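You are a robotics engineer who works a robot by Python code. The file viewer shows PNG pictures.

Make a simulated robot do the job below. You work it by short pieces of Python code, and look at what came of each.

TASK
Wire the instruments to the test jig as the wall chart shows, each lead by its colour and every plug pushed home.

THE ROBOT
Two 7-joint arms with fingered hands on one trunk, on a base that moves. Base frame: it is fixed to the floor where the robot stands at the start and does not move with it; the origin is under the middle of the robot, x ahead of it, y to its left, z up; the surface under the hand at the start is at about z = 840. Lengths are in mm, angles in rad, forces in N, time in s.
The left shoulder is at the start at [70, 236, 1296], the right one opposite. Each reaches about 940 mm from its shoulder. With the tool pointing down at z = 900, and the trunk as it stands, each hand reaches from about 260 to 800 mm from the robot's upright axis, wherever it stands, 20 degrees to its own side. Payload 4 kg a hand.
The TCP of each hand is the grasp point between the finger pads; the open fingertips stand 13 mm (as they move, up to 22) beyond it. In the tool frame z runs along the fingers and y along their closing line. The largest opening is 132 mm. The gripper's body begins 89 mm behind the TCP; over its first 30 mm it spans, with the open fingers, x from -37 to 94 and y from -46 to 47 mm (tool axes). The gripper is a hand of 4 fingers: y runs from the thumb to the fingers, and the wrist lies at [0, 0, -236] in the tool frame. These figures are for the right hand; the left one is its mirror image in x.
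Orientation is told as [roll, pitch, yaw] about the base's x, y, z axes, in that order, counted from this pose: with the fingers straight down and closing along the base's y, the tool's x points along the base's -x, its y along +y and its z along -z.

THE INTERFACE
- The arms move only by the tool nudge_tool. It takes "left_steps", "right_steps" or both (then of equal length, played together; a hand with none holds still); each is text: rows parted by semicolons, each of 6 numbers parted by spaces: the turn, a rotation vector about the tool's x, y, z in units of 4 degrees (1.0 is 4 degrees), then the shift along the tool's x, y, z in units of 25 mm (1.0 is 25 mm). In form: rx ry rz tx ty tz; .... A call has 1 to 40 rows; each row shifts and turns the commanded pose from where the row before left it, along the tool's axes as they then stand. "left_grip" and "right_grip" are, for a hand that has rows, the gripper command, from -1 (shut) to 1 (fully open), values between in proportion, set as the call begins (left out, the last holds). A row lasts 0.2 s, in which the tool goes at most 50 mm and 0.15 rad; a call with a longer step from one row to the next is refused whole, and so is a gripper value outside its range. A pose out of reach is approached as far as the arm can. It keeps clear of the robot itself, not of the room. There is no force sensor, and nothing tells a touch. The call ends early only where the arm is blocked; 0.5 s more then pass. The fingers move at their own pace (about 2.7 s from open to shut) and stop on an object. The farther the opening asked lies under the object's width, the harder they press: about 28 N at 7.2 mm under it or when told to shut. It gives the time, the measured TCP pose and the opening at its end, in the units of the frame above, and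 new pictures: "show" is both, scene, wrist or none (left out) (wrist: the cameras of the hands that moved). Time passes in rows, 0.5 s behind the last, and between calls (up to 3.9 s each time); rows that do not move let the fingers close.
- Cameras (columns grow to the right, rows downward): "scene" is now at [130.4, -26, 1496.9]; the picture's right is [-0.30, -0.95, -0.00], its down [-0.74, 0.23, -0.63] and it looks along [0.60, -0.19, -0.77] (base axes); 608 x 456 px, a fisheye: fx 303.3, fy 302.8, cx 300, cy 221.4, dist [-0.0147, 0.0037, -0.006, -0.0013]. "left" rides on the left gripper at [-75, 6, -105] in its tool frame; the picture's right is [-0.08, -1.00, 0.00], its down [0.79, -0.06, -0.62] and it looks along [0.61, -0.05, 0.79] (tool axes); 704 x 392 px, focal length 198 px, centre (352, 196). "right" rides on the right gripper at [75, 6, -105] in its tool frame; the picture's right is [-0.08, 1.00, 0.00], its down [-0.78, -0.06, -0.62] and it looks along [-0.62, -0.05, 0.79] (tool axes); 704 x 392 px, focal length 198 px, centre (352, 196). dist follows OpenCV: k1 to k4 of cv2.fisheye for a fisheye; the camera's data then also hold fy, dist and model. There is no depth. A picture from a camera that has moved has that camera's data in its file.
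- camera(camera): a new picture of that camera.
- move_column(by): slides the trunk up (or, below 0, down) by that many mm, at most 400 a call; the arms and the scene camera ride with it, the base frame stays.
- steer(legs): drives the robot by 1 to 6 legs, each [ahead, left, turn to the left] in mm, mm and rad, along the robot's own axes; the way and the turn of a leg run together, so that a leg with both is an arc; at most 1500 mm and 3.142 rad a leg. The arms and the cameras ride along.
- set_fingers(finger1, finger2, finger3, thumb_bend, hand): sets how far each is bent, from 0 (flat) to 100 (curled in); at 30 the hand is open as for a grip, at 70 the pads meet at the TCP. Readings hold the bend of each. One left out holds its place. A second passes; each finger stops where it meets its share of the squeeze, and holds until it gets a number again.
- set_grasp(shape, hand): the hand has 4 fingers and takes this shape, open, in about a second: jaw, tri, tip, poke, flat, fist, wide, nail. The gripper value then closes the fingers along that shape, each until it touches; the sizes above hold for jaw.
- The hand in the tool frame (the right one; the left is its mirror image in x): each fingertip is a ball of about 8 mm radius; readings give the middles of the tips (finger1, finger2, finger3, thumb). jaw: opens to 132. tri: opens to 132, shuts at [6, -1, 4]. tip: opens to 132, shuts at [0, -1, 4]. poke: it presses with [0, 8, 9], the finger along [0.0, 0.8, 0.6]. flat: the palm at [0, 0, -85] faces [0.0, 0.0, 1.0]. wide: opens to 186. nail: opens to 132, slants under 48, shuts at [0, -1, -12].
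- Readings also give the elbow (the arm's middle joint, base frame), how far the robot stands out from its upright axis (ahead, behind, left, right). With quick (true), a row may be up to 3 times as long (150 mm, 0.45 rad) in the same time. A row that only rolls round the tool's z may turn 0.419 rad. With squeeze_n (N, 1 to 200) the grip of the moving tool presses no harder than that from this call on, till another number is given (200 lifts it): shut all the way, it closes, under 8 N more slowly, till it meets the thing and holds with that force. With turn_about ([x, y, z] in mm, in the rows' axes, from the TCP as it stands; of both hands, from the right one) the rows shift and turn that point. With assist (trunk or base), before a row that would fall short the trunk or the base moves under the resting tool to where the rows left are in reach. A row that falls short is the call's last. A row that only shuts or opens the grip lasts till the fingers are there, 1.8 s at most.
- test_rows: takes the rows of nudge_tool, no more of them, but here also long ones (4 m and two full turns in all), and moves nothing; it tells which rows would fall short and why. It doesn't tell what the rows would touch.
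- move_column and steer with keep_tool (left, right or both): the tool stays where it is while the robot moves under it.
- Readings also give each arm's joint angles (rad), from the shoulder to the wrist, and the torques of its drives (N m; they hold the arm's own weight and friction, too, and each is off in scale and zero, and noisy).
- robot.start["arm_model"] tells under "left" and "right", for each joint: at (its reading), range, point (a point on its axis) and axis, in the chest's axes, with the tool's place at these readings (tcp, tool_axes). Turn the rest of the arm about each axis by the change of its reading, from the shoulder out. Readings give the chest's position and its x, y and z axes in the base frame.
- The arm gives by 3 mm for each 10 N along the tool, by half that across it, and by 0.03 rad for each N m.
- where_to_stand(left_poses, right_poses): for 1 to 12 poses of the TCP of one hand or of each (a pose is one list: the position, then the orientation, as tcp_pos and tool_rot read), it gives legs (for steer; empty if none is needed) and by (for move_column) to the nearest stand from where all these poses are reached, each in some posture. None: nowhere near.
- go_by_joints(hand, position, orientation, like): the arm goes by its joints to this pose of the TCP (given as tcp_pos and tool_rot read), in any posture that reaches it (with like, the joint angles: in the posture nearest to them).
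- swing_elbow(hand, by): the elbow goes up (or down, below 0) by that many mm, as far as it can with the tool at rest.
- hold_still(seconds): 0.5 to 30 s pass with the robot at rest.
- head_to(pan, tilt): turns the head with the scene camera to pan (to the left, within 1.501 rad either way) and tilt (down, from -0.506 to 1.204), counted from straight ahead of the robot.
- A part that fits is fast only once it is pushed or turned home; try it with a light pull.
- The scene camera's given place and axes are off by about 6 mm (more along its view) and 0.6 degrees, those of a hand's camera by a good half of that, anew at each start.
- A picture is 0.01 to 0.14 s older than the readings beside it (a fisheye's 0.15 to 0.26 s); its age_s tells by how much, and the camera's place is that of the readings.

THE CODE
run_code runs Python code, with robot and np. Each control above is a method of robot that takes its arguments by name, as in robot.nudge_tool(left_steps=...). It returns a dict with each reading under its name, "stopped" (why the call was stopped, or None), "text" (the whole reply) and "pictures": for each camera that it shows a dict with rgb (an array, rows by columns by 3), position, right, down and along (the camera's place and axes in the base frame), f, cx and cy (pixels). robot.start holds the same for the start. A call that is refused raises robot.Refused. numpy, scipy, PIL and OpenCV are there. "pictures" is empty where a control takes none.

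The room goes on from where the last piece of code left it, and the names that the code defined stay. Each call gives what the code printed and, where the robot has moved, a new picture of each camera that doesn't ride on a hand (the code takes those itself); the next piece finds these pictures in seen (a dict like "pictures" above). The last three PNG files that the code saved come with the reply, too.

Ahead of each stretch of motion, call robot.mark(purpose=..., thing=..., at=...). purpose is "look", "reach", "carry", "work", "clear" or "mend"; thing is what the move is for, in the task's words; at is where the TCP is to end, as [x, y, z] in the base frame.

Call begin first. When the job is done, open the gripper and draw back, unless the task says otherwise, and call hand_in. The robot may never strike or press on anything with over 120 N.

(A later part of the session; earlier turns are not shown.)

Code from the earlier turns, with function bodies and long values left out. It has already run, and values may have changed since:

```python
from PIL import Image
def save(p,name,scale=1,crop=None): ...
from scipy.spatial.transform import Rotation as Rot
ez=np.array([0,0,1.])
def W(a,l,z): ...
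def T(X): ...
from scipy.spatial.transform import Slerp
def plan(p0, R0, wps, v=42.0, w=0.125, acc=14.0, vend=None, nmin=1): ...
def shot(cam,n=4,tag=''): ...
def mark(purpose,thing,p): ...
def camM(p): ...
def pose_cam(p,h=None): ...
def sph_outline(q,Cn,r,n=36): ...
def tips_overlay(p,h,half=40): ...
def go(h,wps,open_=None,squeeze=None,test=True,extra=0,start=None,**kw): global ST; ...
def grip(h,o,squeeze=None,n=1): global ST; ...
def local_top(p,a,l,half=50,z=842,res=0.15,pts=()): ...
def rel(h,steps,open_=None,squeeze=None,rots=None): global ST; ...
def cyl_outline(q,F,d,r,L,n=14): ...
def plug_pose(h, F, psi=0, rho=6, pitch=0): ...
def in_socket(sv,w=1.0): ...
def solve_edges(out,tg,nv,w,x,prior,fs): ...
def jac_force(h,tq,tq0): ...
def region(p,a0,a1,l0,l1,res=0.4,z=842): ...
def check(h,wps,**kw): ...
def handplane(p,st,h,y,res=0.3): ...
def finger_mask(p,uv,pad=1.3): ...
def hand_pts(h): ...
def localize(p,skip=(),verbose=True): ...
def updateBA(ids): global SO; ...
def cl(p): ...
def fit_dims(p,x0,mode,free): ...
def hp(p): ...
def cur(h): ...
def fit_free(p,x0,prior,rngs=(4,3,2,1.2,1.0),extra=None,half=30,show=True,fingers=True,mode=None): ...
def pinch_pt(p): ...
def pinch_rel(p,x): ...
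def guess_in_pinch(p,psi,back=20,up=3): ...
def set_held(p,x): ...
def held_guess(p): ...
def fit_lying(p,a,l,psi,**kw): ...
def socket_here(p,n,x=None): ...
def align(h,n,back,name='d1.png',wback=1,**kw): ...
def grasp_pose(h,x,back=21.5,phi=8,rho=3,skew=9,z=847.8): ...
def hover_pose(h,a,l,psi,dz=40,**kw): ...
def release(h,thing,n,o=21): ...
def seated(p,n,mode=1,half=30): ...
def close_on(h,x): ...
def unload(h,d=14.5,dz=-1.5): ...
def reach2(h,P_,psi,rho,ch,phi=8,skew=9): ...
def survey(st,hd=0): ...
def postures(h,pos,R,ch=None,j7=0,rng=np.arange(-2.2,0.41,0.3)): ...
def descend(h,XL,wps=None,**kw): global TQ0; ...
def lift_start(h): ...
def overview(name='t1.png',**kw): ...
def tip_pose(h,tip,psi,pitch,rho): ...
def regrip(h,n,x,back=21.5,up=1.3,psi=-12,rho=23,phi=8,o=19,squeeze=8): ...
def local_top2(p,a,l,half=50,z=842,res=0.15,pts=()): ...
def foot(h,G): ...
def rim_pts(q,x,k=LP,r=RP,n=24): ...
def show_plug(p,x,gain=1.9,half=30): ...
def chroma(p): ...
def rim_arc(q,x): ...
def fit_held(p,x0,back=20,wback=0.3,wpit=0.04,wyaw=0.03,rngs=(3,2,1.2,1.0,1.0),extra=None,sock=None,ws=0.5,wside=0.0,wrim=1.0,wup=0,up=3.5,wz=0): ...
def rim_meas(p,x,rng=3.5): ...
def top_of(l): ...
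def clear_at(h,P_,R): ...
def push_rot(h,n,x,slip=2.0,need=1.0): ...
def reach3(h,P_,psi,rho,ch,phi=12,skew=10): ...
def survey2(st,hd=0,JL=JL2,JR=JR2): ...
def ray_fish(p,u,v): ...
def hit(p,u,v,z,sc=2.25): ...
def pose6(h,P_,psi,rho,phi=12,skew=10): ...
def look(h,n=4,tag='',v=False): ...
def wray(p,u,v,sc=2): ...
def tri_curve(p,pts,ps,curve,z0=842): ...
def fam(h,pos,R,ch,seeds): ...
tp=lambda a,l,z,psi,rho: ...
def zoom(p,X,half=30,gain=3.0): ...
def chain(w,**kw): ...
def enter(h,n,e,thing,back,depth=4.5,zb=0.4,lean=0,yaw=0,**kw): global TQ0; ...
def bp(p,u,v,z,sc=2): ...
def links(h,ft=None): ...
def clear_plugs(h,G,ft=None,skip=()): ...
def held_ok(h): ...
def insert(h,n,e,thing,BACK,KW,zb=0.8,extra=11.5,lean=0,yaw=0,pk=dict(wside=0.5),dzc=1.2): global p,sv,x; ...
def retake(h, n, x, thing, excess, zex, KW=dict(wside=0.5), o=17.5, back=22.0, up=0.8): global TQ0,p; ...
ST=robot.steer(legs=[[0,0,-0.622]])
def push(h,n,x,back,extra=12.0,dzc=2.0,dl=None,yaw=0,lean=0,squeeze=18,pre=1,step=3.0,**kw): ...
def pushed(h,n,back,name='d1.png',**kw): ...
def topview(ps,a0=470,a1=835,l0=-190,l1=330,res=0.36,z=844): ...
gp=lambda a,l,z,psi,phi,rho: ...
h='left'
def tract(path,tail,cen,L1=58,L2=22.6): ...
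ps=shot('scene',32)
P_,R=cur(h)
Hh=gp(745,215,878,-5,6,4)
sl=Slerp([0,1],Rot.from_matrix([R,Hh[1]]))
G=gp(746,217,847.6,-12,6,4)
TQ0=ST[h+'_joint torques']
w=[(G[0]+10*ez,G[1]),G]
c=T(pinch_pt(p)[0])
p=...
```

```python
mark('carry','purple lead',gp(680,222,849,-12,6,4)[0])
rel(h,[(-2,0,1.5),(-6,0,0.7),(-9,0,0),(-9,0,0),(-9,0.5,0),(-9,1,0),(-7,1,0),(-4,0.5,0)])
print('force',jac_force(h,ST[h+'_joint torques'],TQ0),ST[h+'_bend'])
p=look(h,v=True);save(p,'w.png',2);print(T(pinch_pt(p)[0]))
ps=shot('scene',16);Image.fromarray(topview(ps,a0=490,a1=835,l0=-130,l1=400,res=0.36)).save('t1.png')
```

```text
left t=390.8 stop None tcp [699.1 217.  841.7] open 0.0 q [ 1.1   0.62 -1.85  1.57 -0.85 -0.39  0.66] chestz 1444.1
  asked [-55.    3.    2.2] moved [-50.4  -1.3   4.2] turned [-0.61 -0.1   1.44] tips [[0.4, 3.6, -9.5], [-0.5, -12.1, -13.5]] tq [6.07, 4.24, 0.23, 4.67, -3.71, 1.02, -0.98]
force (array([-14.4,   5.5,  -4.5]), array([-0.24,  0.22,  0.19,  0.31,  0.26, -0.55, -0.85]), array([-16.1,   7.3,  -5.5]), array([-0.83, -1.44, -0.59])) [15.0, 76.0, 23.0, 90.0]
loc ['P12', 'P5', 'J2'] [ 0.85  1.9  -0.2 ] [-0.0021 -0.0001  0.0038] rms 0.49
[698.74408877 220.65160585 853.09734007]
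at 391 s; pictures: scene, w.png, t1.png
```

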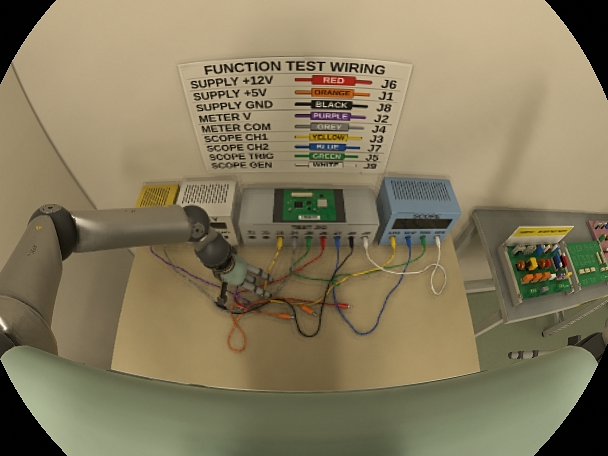

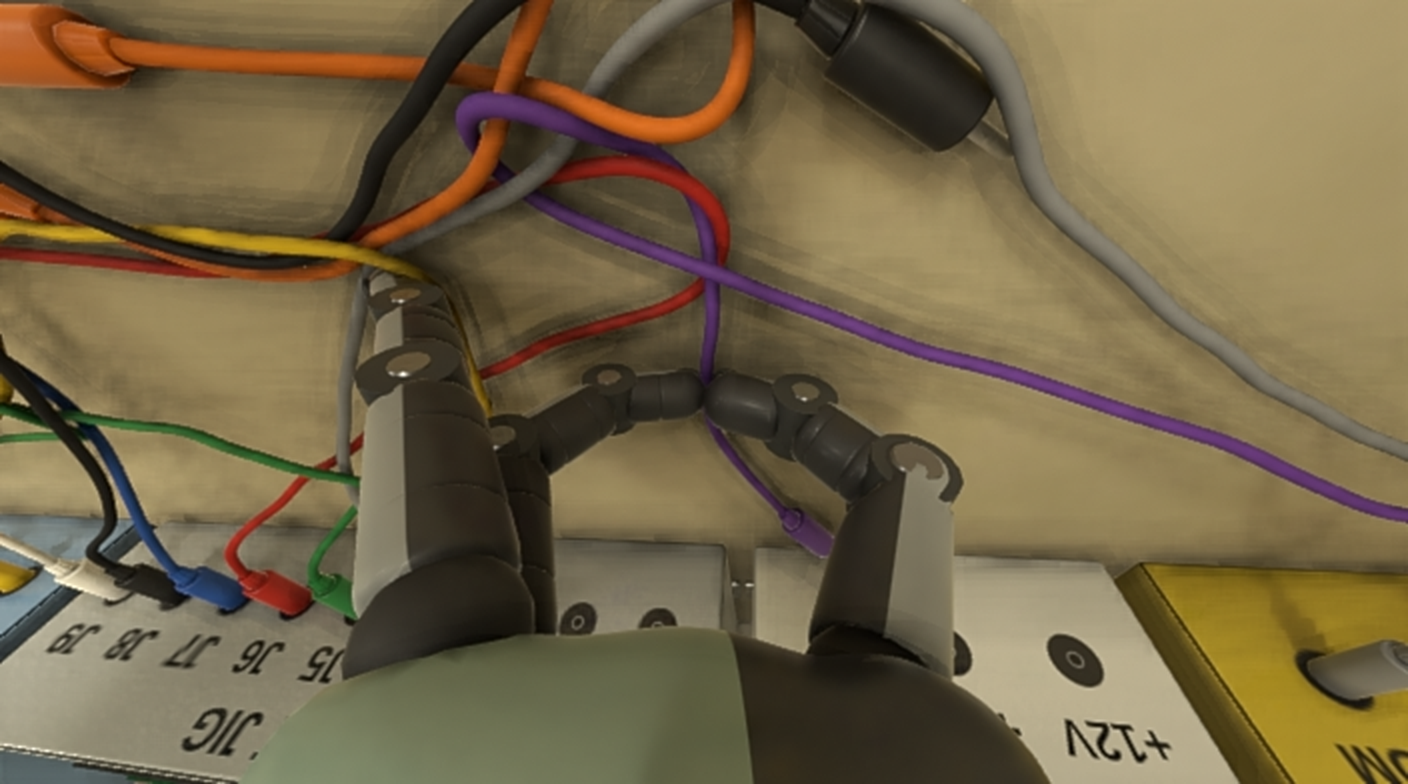

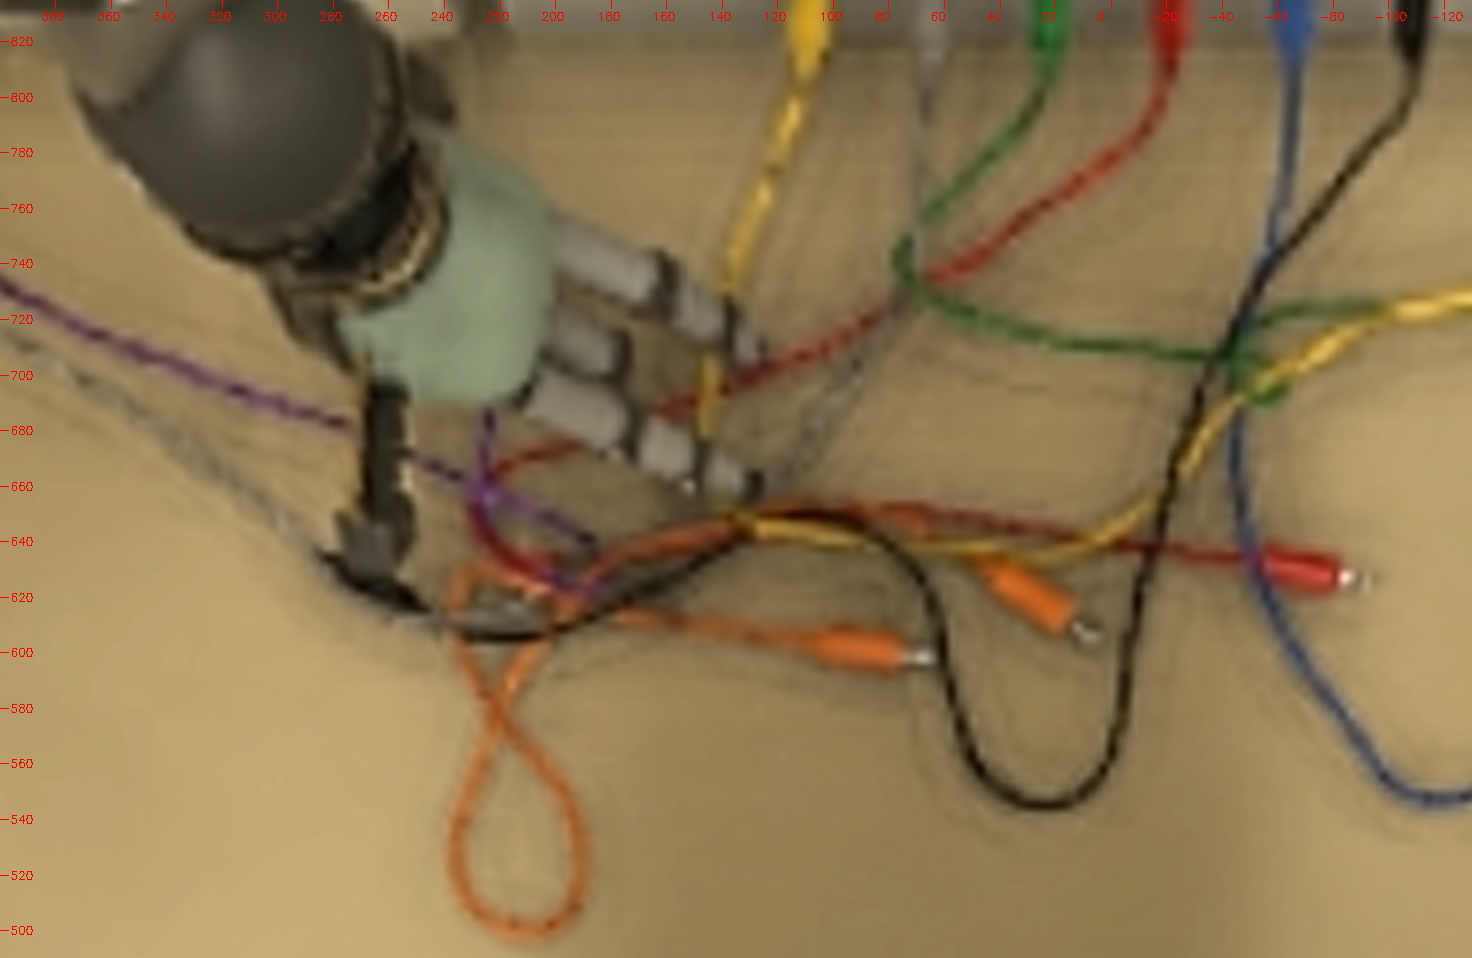

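```python
rel(h,[(1,0,2),(1,0,2),(0,0,1.5)],rots=[(-3,0,0),(-3.5,0,0),(-2.5,0,0)])
print('force',jac_force(h,ST[h+'_joint torques'],TQ0),ST[h+'_bend'])
p=look(h,v=True);save(p,'w.png',2);print(T(pinch_pt(p)[0]));foot(h,cur(h))
ps=shot('scene',24);Image.fromarray(topview(ps,a0=490,a1=870,l0=-130,l1=400,res=0.36)).save('t1.png')
Image.fromarray(local_top2(p,760,240,80,845,0.2)).save('l.png')
```

```text
left t=392.0 stop None tcp [697.  217.4 845.5] open 0.0 q [ 1.07  0.71 -1.83  1.59 -0.74 -0.27  0.55] chestz 1444.0
  asked [ 2.  -0.   5.5] moved [-1.6 -0.3  3.7] turned [-7.8   0.29 -1.01] tips [[0.4, 4.3, -10.8], [-0.5, -12.1, -13.5]] tq [11.34, 4.08, 4.55, 3.67, -1.55, 0.63, -0.57]
force (array([-8.1,  4.1,  0. ]), array([-0.63,  0.66,  0.59,  0.24,  0.79,  0.13, -0.44]), array([-10. ,   6.6,  -1.4]), array([-1.73, -1.38, -0.07])) [18.0, 76.0, 24.0, 90.0]
loc ['P12', 'J1', 'J2'] [ 0.27  1.86 -0.02] [-0.0019 -0.0002  0.0025] rms 0.82
[697.52982905 223.63092231 856.74890969]
0 [657.7 140.4 858.6] under 10.1
1 [695.4 215.7 856.4] under 7.9
2 [703.7 134.5 863.4] under 14.9
3 [697.4 232.2 855.3] under 6.8
13 [701.5 253.7 852.3] under 2.3
at 392 s; pictures: scene, w.png, t1.png, l.png
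```

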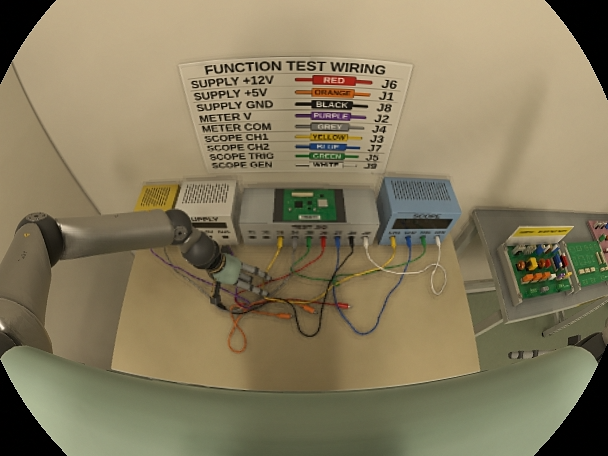

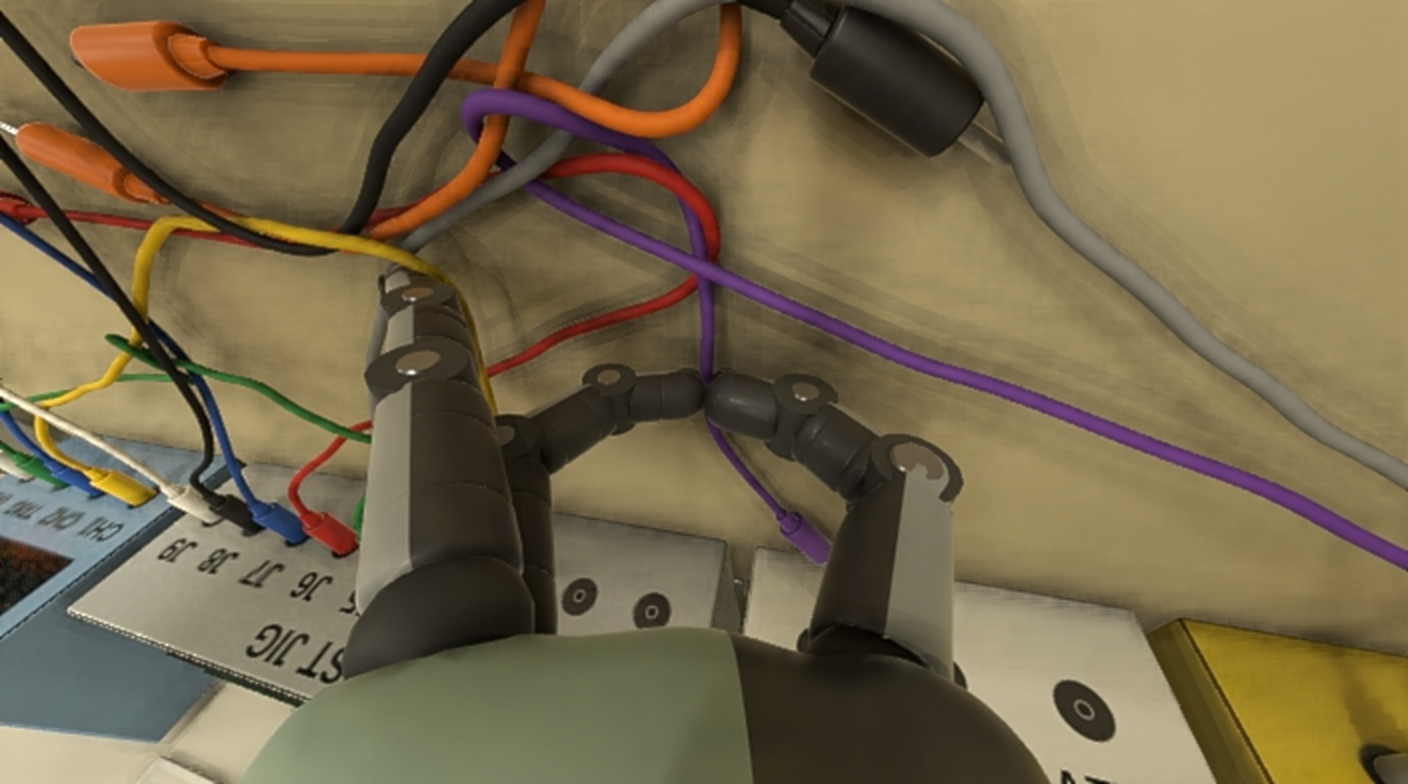

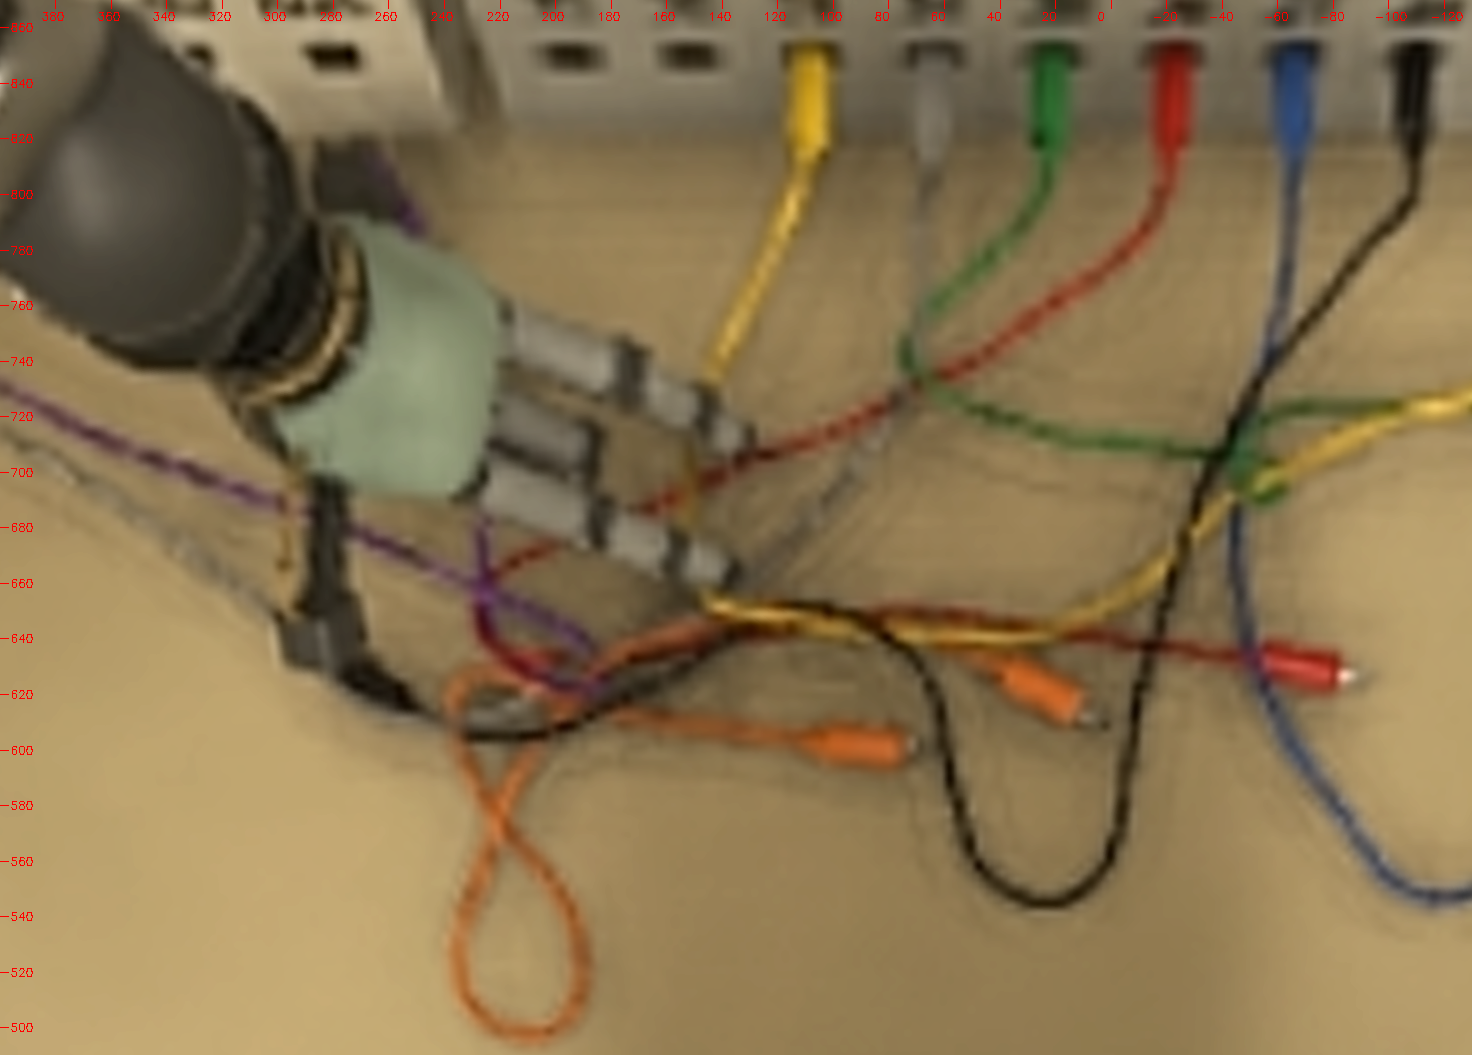

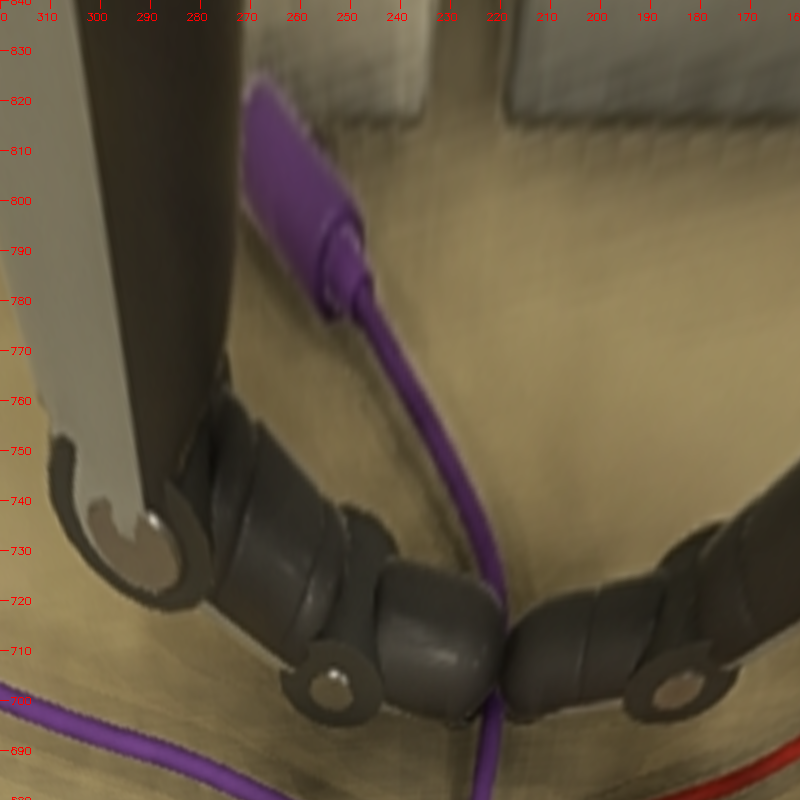

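```python
rel(h,[(1,2,2),(1,5,2),(0,7,1),(0,8,0),(0,7,0),(0,3,0)],rots=[(-2.5,0,1),(-2.5,0,1),(-1,0,1),(0,0,0),(0,0,0),(0,0,0)])
print('force',jac_force(h,ST[h+'_joint torques'],TQ0),ST[h+'_bend'])
p=look(h,v=True);save(p,'w.png',2);print(T(pinch_pt(p)[0]));foot(h,cur(h))
ps=shot('scene',24);Image.fromarray(topview(ps,a0=490,a1=870,l0=-130,l1=400,res=0.36)).save('t1.png')
Image.fromarray(local_top2(p,760,260,80,845,0.2)).save('l.png')
```

```text
left t=393.7 stop None tcp [698.1 245.7 848.7] open 0.0 q [ 1.05  0.82 -1.82  1.59 -0.63 -0.15  0.49] chestz 1445.8
  asked [ 2. 32.  5.] moved [-0.7 28.8  4.8] turned [-5.81  0.15  2.91] tips [[0.4, 4.3, -10.8], [-0.5, -12.1, -13.5]] tq [10.04, 8.68, 3.49, 2.55, -2.42, -0.21, -0.58]
force (array([-11.6,  10.4,   4.1]), array([-1.5 ,  1.17,  1.3 ,  0.49,  1.58, -0.03, -0.45]), array([-17.1,  13.1,   2.1]), array([-2.4 , -3.22,  0.82])) [18.0, 76.0, 19.0, 90.0]
loc ['GND', 'J1'] [ 2.78  0.35 -0.54] [-0.0025 -0.0001  0.0027] rms 0.81
[699.37161444 253.9554454  860.38347226]
1 [697.7 245.9 860.9] under 12.4
3 [698.8 262.3 858. ] under 9.5
13 [701.7 283.6 852.9] under 2.9
at 394 s; pictures: scene, w.png, t1.png, l.png
```

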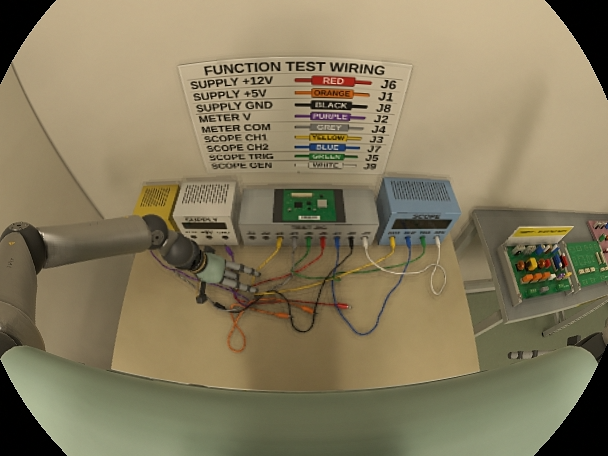

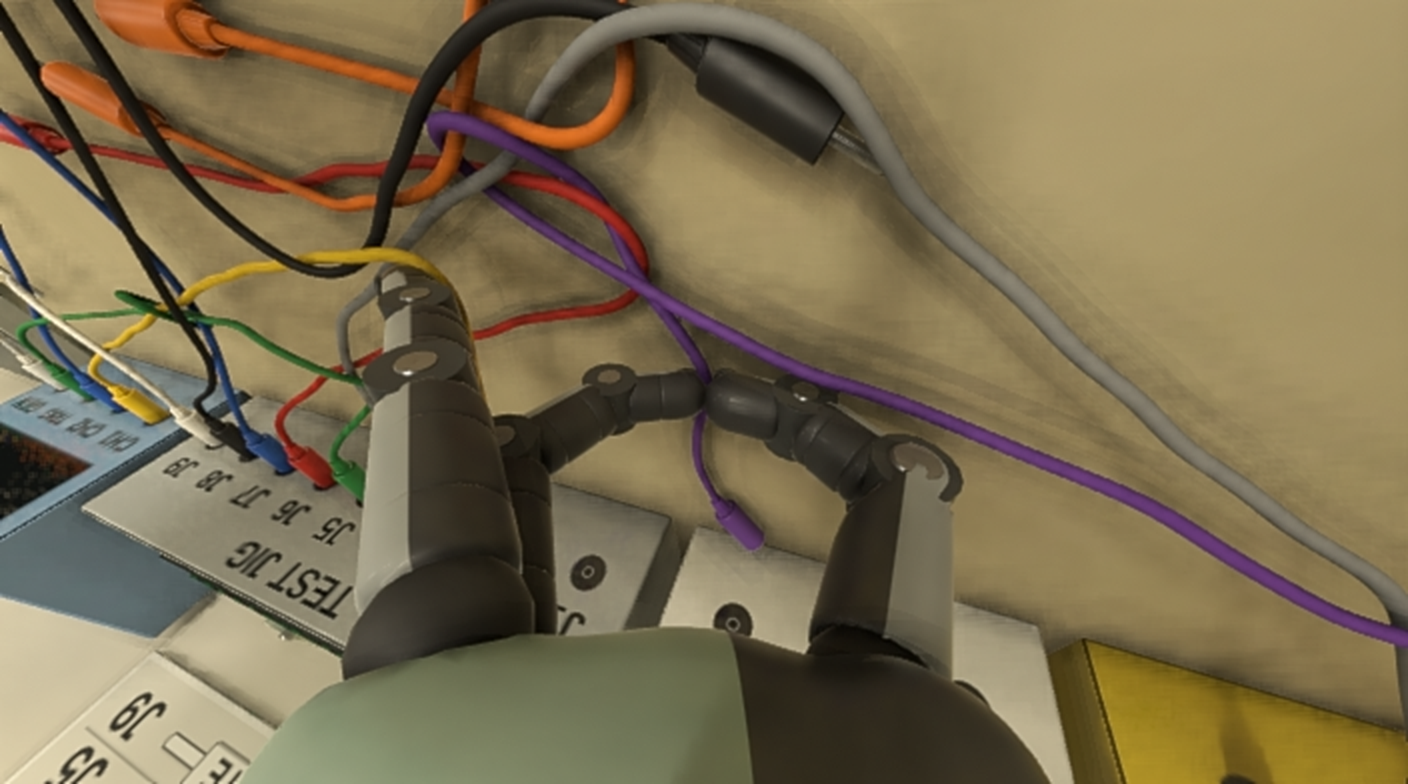

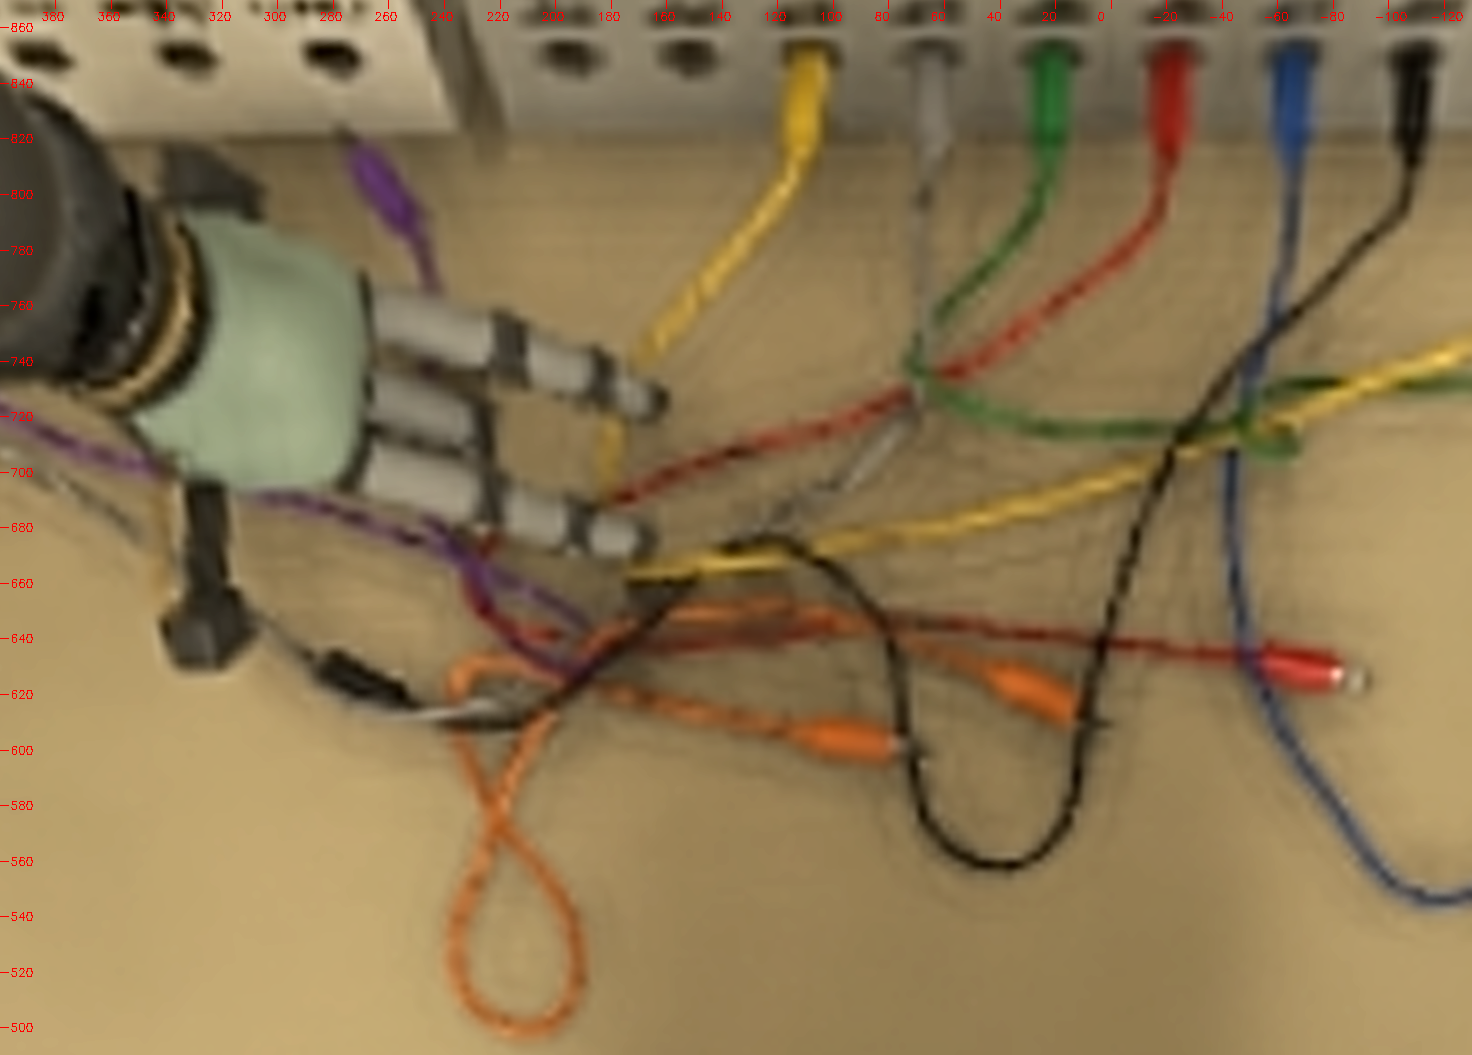

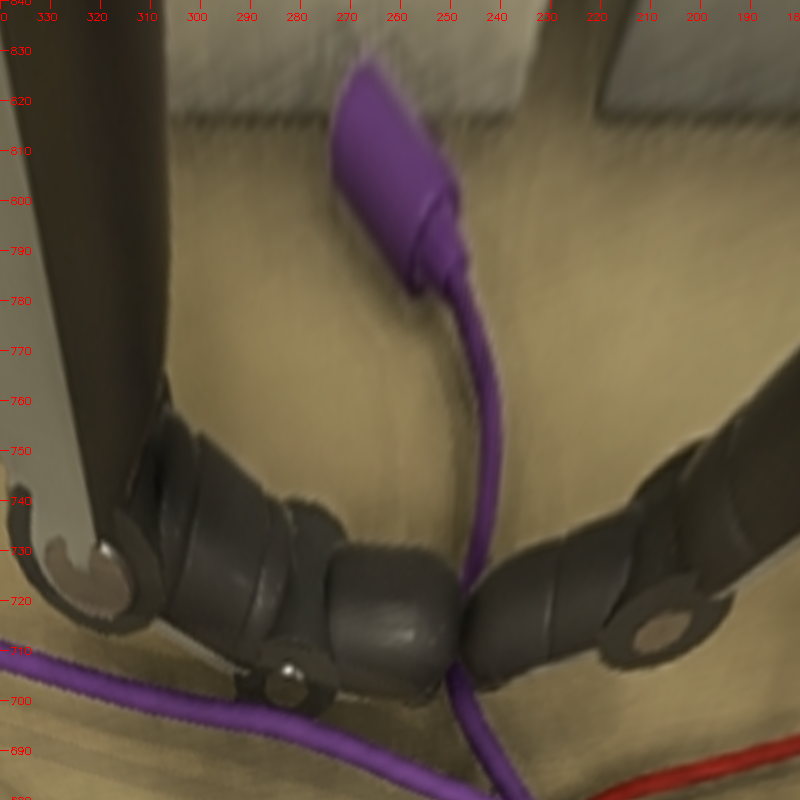

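```python
mark('mend','purple plug',cur(h)[0]+W(12,-10,2))
rel(h,[(2,-3,0),(4,-4,0.5),(4,-3,1),(2,0,0.5)],open_=21,rots=[(0,0,0),(-1,0,0),(-1,0,0),(0,0,0)])
print('force',jac_force(h,ST[h+'_joint torques'],TQ0),ST[h+'_bend'])
p=look(h,v=True);save(p,'w.png',2);print(T(pinch_pt(p)[0]));foot(h,cur(h))
ps=shot('scene',24);Image.fromarray(topview(ps,a0=490,a1=870,l0=-300,l1=400,res=0.47)).save('t1.png')
Image.fromarray(local_top2(p,760,260,80,845,0.2)).save('l.png')
```

```text
left t=395.1 stop None tcp [705.9 240.8 849.8] open 21.1 q [ 1.04  0.81 -1.81  1.55 -0.62 -0.1   0.46] chestz 1445.0
  asked [ 12. -10.   2.] moved [ 6.5 -6.   0.9] turned [-2.   -0.21 -0.85] tips [[-0.4, 18.7, -11.2], [0.2, -20.4, -12.6]] tq [14.7, 4.5, 8.61, 3.03, 0.81, 0.27, -0.12]
force (array([-3.4,  3.4,  3.6]), array([-1.53,  1.17,  1.33,  0.38,  1.62,  0.3 ,  0.01]), array([-8.3,  5.7,  1.8]), array([-2.5 , -2.65,  1.15])) [5.0, 69.0, 1.0, 53.0]
loc ['P12', 'GND', 'J1', 'J2'] [ 0.67  0.03 -0.31] [-0.0013  0.0002  0.0033] rms 1.40
[706.3112305  245.59939876 861.54265686]
3 [708.3 264.  854.4] under 5.9
13 [711.5 285.1 848.5] under -1.5
at 395 s; pictures: scene, w.png, t1.png, l.png
```

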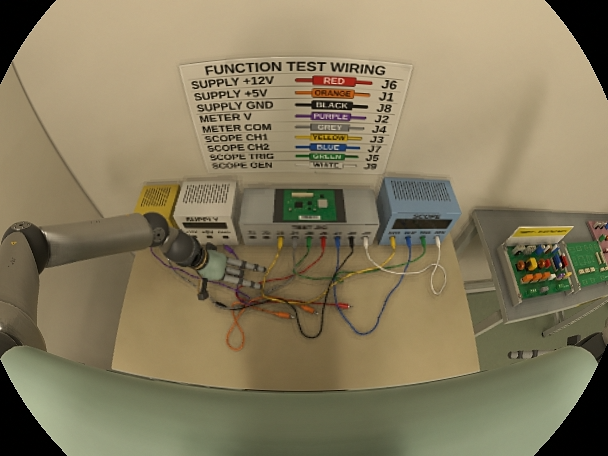

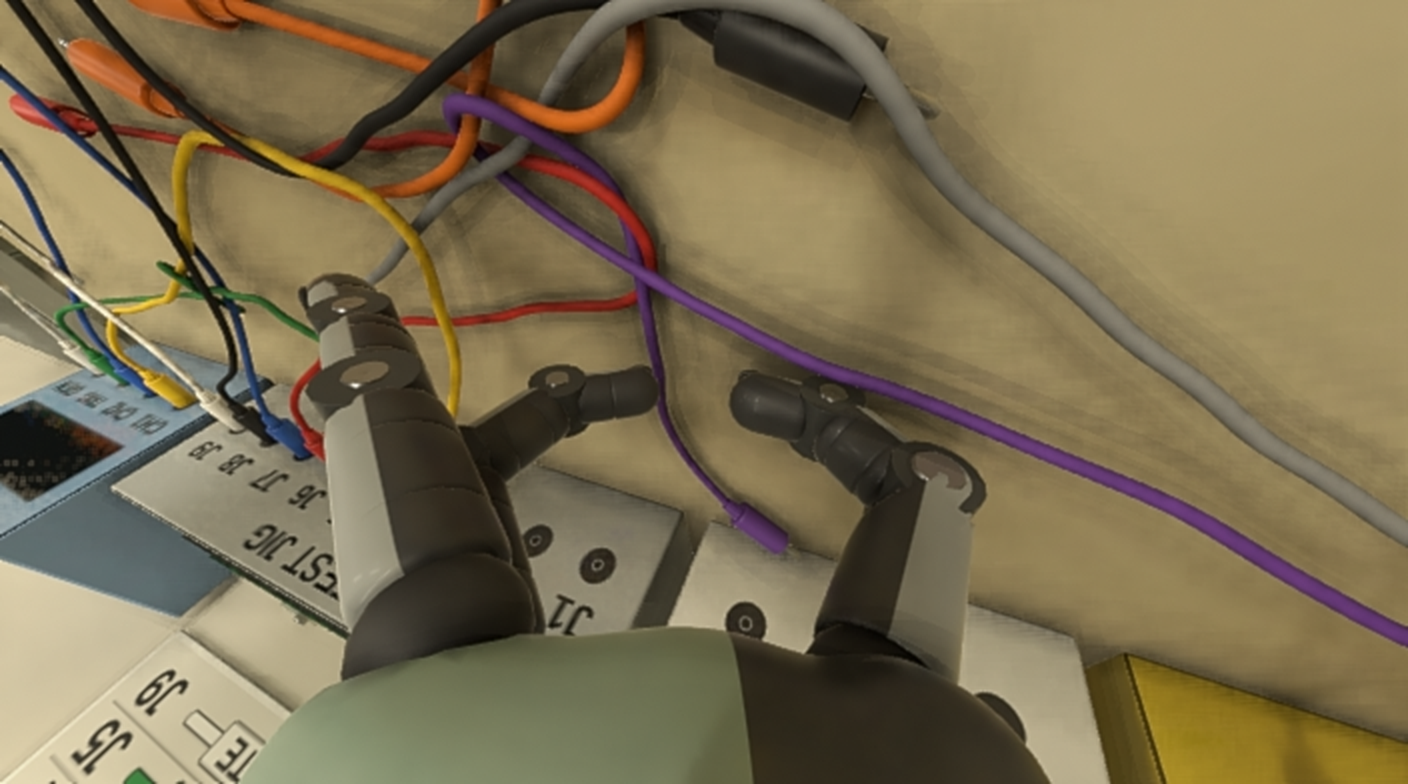

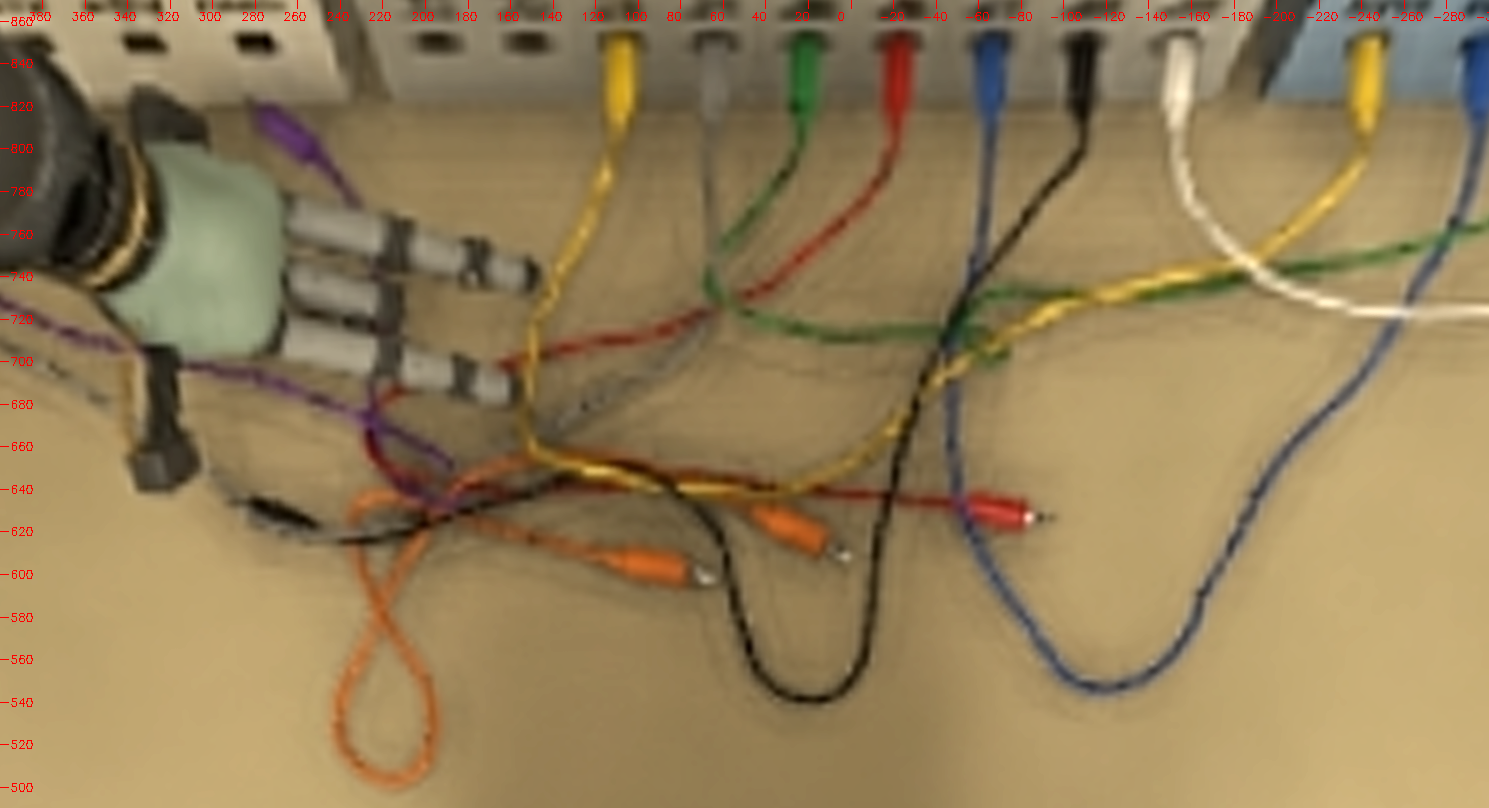

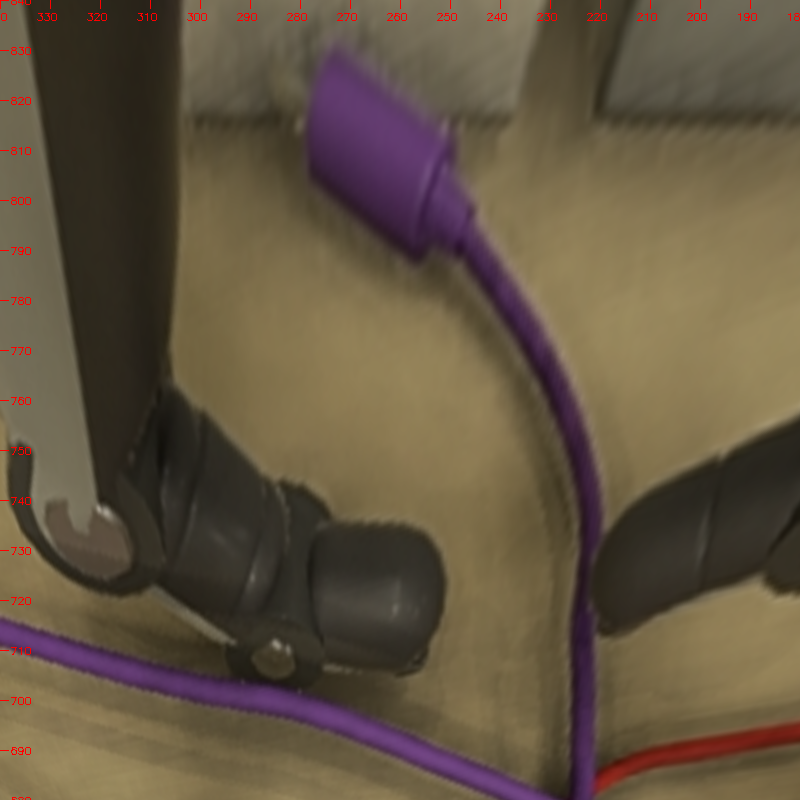

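```python
XL,t=fit_lying(p,803,262,47);Image.fromarray(t).save('d0.png')
w=[gp(750,246,862,-8,9,14),gp(779,248,853.5,-8,12,6.5),gp(778,252,849.2,-8,13,4.5),gp(769,273,849.0,-8,13,4.5),gp(767,286,849.0,-8,13,4.5)]
check(h,w)
C=cur(h);print([clear_plugs(h,Q) for Q in plan(*C,w,v=13,acc=7)])
for Q in w[1:3]:foot(h,Q);print()
```

```text
plug [813.97, 274.9, 846.2, 50.88, -0.0] tip [822.8 285.8 846.2] res 0.11 med 0.06 n 54
  clearance panel 28.8 (3, 10) of 6 bench -2.2
[[], [], [], [], [], [], [], [], [], [], []]
0 [741.7 154.1 855.9] under 7.4
1 [775.  229.1 854.4] under 5.9
3 [780.7 267.6 851.4] under 2.9
13 [783.4 289.6 850.9] under 0.9
15 [771.  208.1 861.7] under 13.2

0 [740.8 158.  847.7] under -0.8
1 [774.  233.  849.4] under 0.9
2 [785.5 147.2 861.8] under 13.3
3 [779.7 271.7 847.8] under -0.7
6 [739.  164.8 863.5] under 13.5
13 [782.3 293.6 848. ] under -2.0
15 [769.9 211.8 856. ] under 7.5
at 395 s; pictures: d0.png
```

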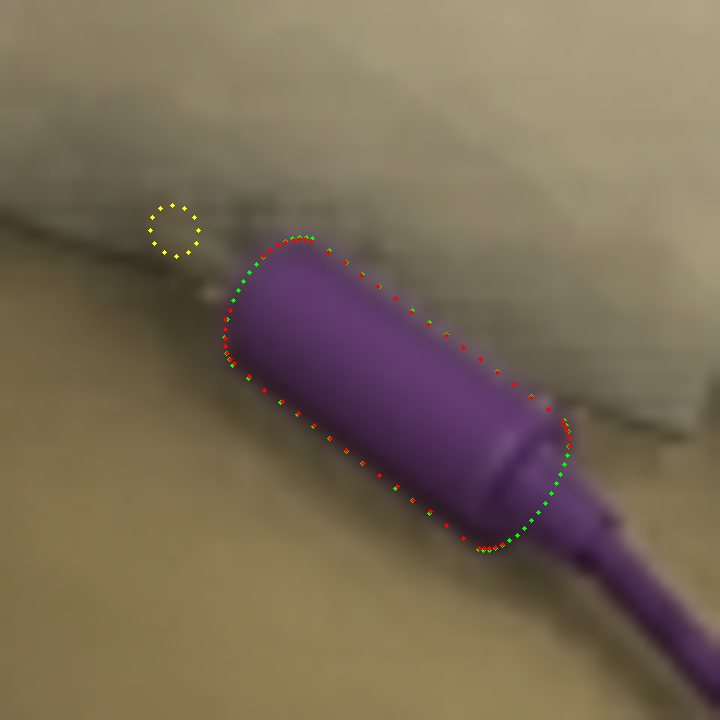

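```python
w=[gp(752,244,862,-8,9,14),gp(783,245.5,853.5,-8,12,6.5),gp(782,249,848.6,-8,13,4.2),gp(771,273,848.4,-8,13,4.2),gp(768,288,848.4,-8,13,4.2)]
mark('work','purple plug',w[-1][0])
go(h,w,v=13,acc=7)
print('force',jac_force(h,ST[h+'_joint torques'],TQ0)[0])
p=look(h,v=True);save(p,'w.png',2);print(T(pinch_pt(p)[0]))
Image.fromarray(local_top2(p,760,280,80,845,0.2)).save('l.png')
```

```text
left t=397.9 stop None tcp [769.8 284.8 838.8] open 21.0 q [ 1.12  0.69 -1.86  1.42 -0.7  -0.31  0.49] chestz 1444.6
  rows 12 err [ 0.4 -1.7  1.5] [ 0.0056  0.0019 -0.0077] tips [[0.1, 18.0, -10.4], [-0.3, -20.3, -14.1]]
force [-1.   3.5 -3. ]
loc ['P5', 'GND'] [-1.24  0.21  0.84] [-0.0016 -0.0004  0.003 ] rms 0.34
[767.13654139 286.98186231 851.55902352]
at 398 s; pictures: scene, w.png, l.png
```

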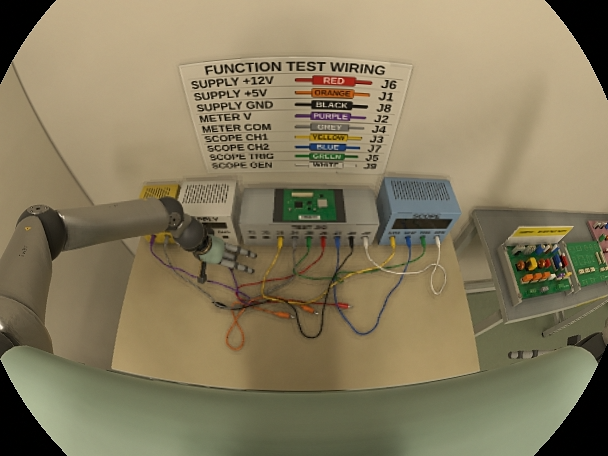

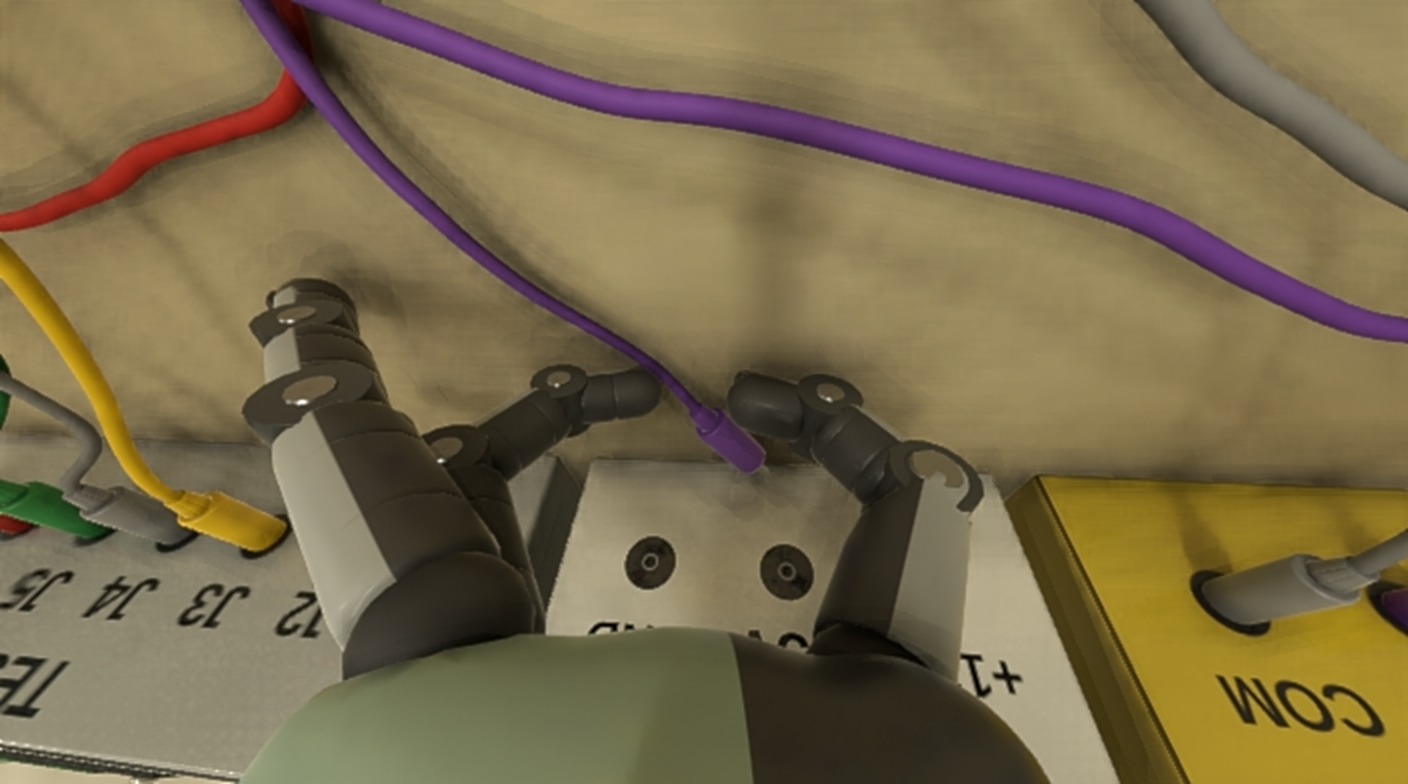

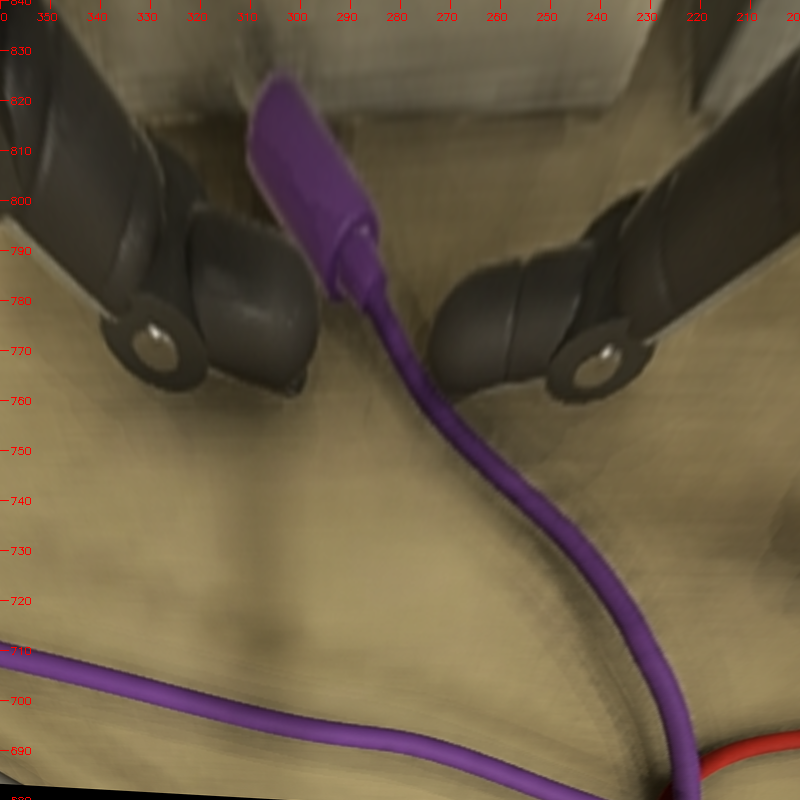

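```python
w=[gp(753,301,848.6,2,12,4.2),gp(737,312,848.6,12,11.5,4.2)]
mark('work','purple plug',w[-1][0])
C=cur(h)
go(h,w,v=10,acc=6,start=(C[0]-1.5*ez,C[1]))
print('force',jac_force(h,ST[h+'_joint torques'],TQ0)[0])
p=look(h,v=True);save(p,'w.png',2);print(T(pinch_pt(p)[0]))
Image.fromarray(local_top2(p,750,310,80,845,0.2)).save('l.png')
```

```text
left t=399.6 stop None tcp [742.9 312.6 839.6] open 20.8 q [ 1.05  0.76 -1.78  1.51 -0.75 -0.44  0.82] chestz 1445.1
  rows 6 err [ 4.9 -1.4  2.8] [ 0.003  -0.0075  0.0009] tips [[0.3, 18.9, -9.2], [-0.2, -19.5, -12.3]]
force [-5.2  3.7 -6.1]
loc ['P12', 'P5', 'GND', 'J2'] [-1.27  0.36  0.12] [-0.0016  0.0004  0.0037] rms 0.21
[740.69804985 310.55700197 850.77426243]
at 400 s; pictures: scene, w.png, l.png
```

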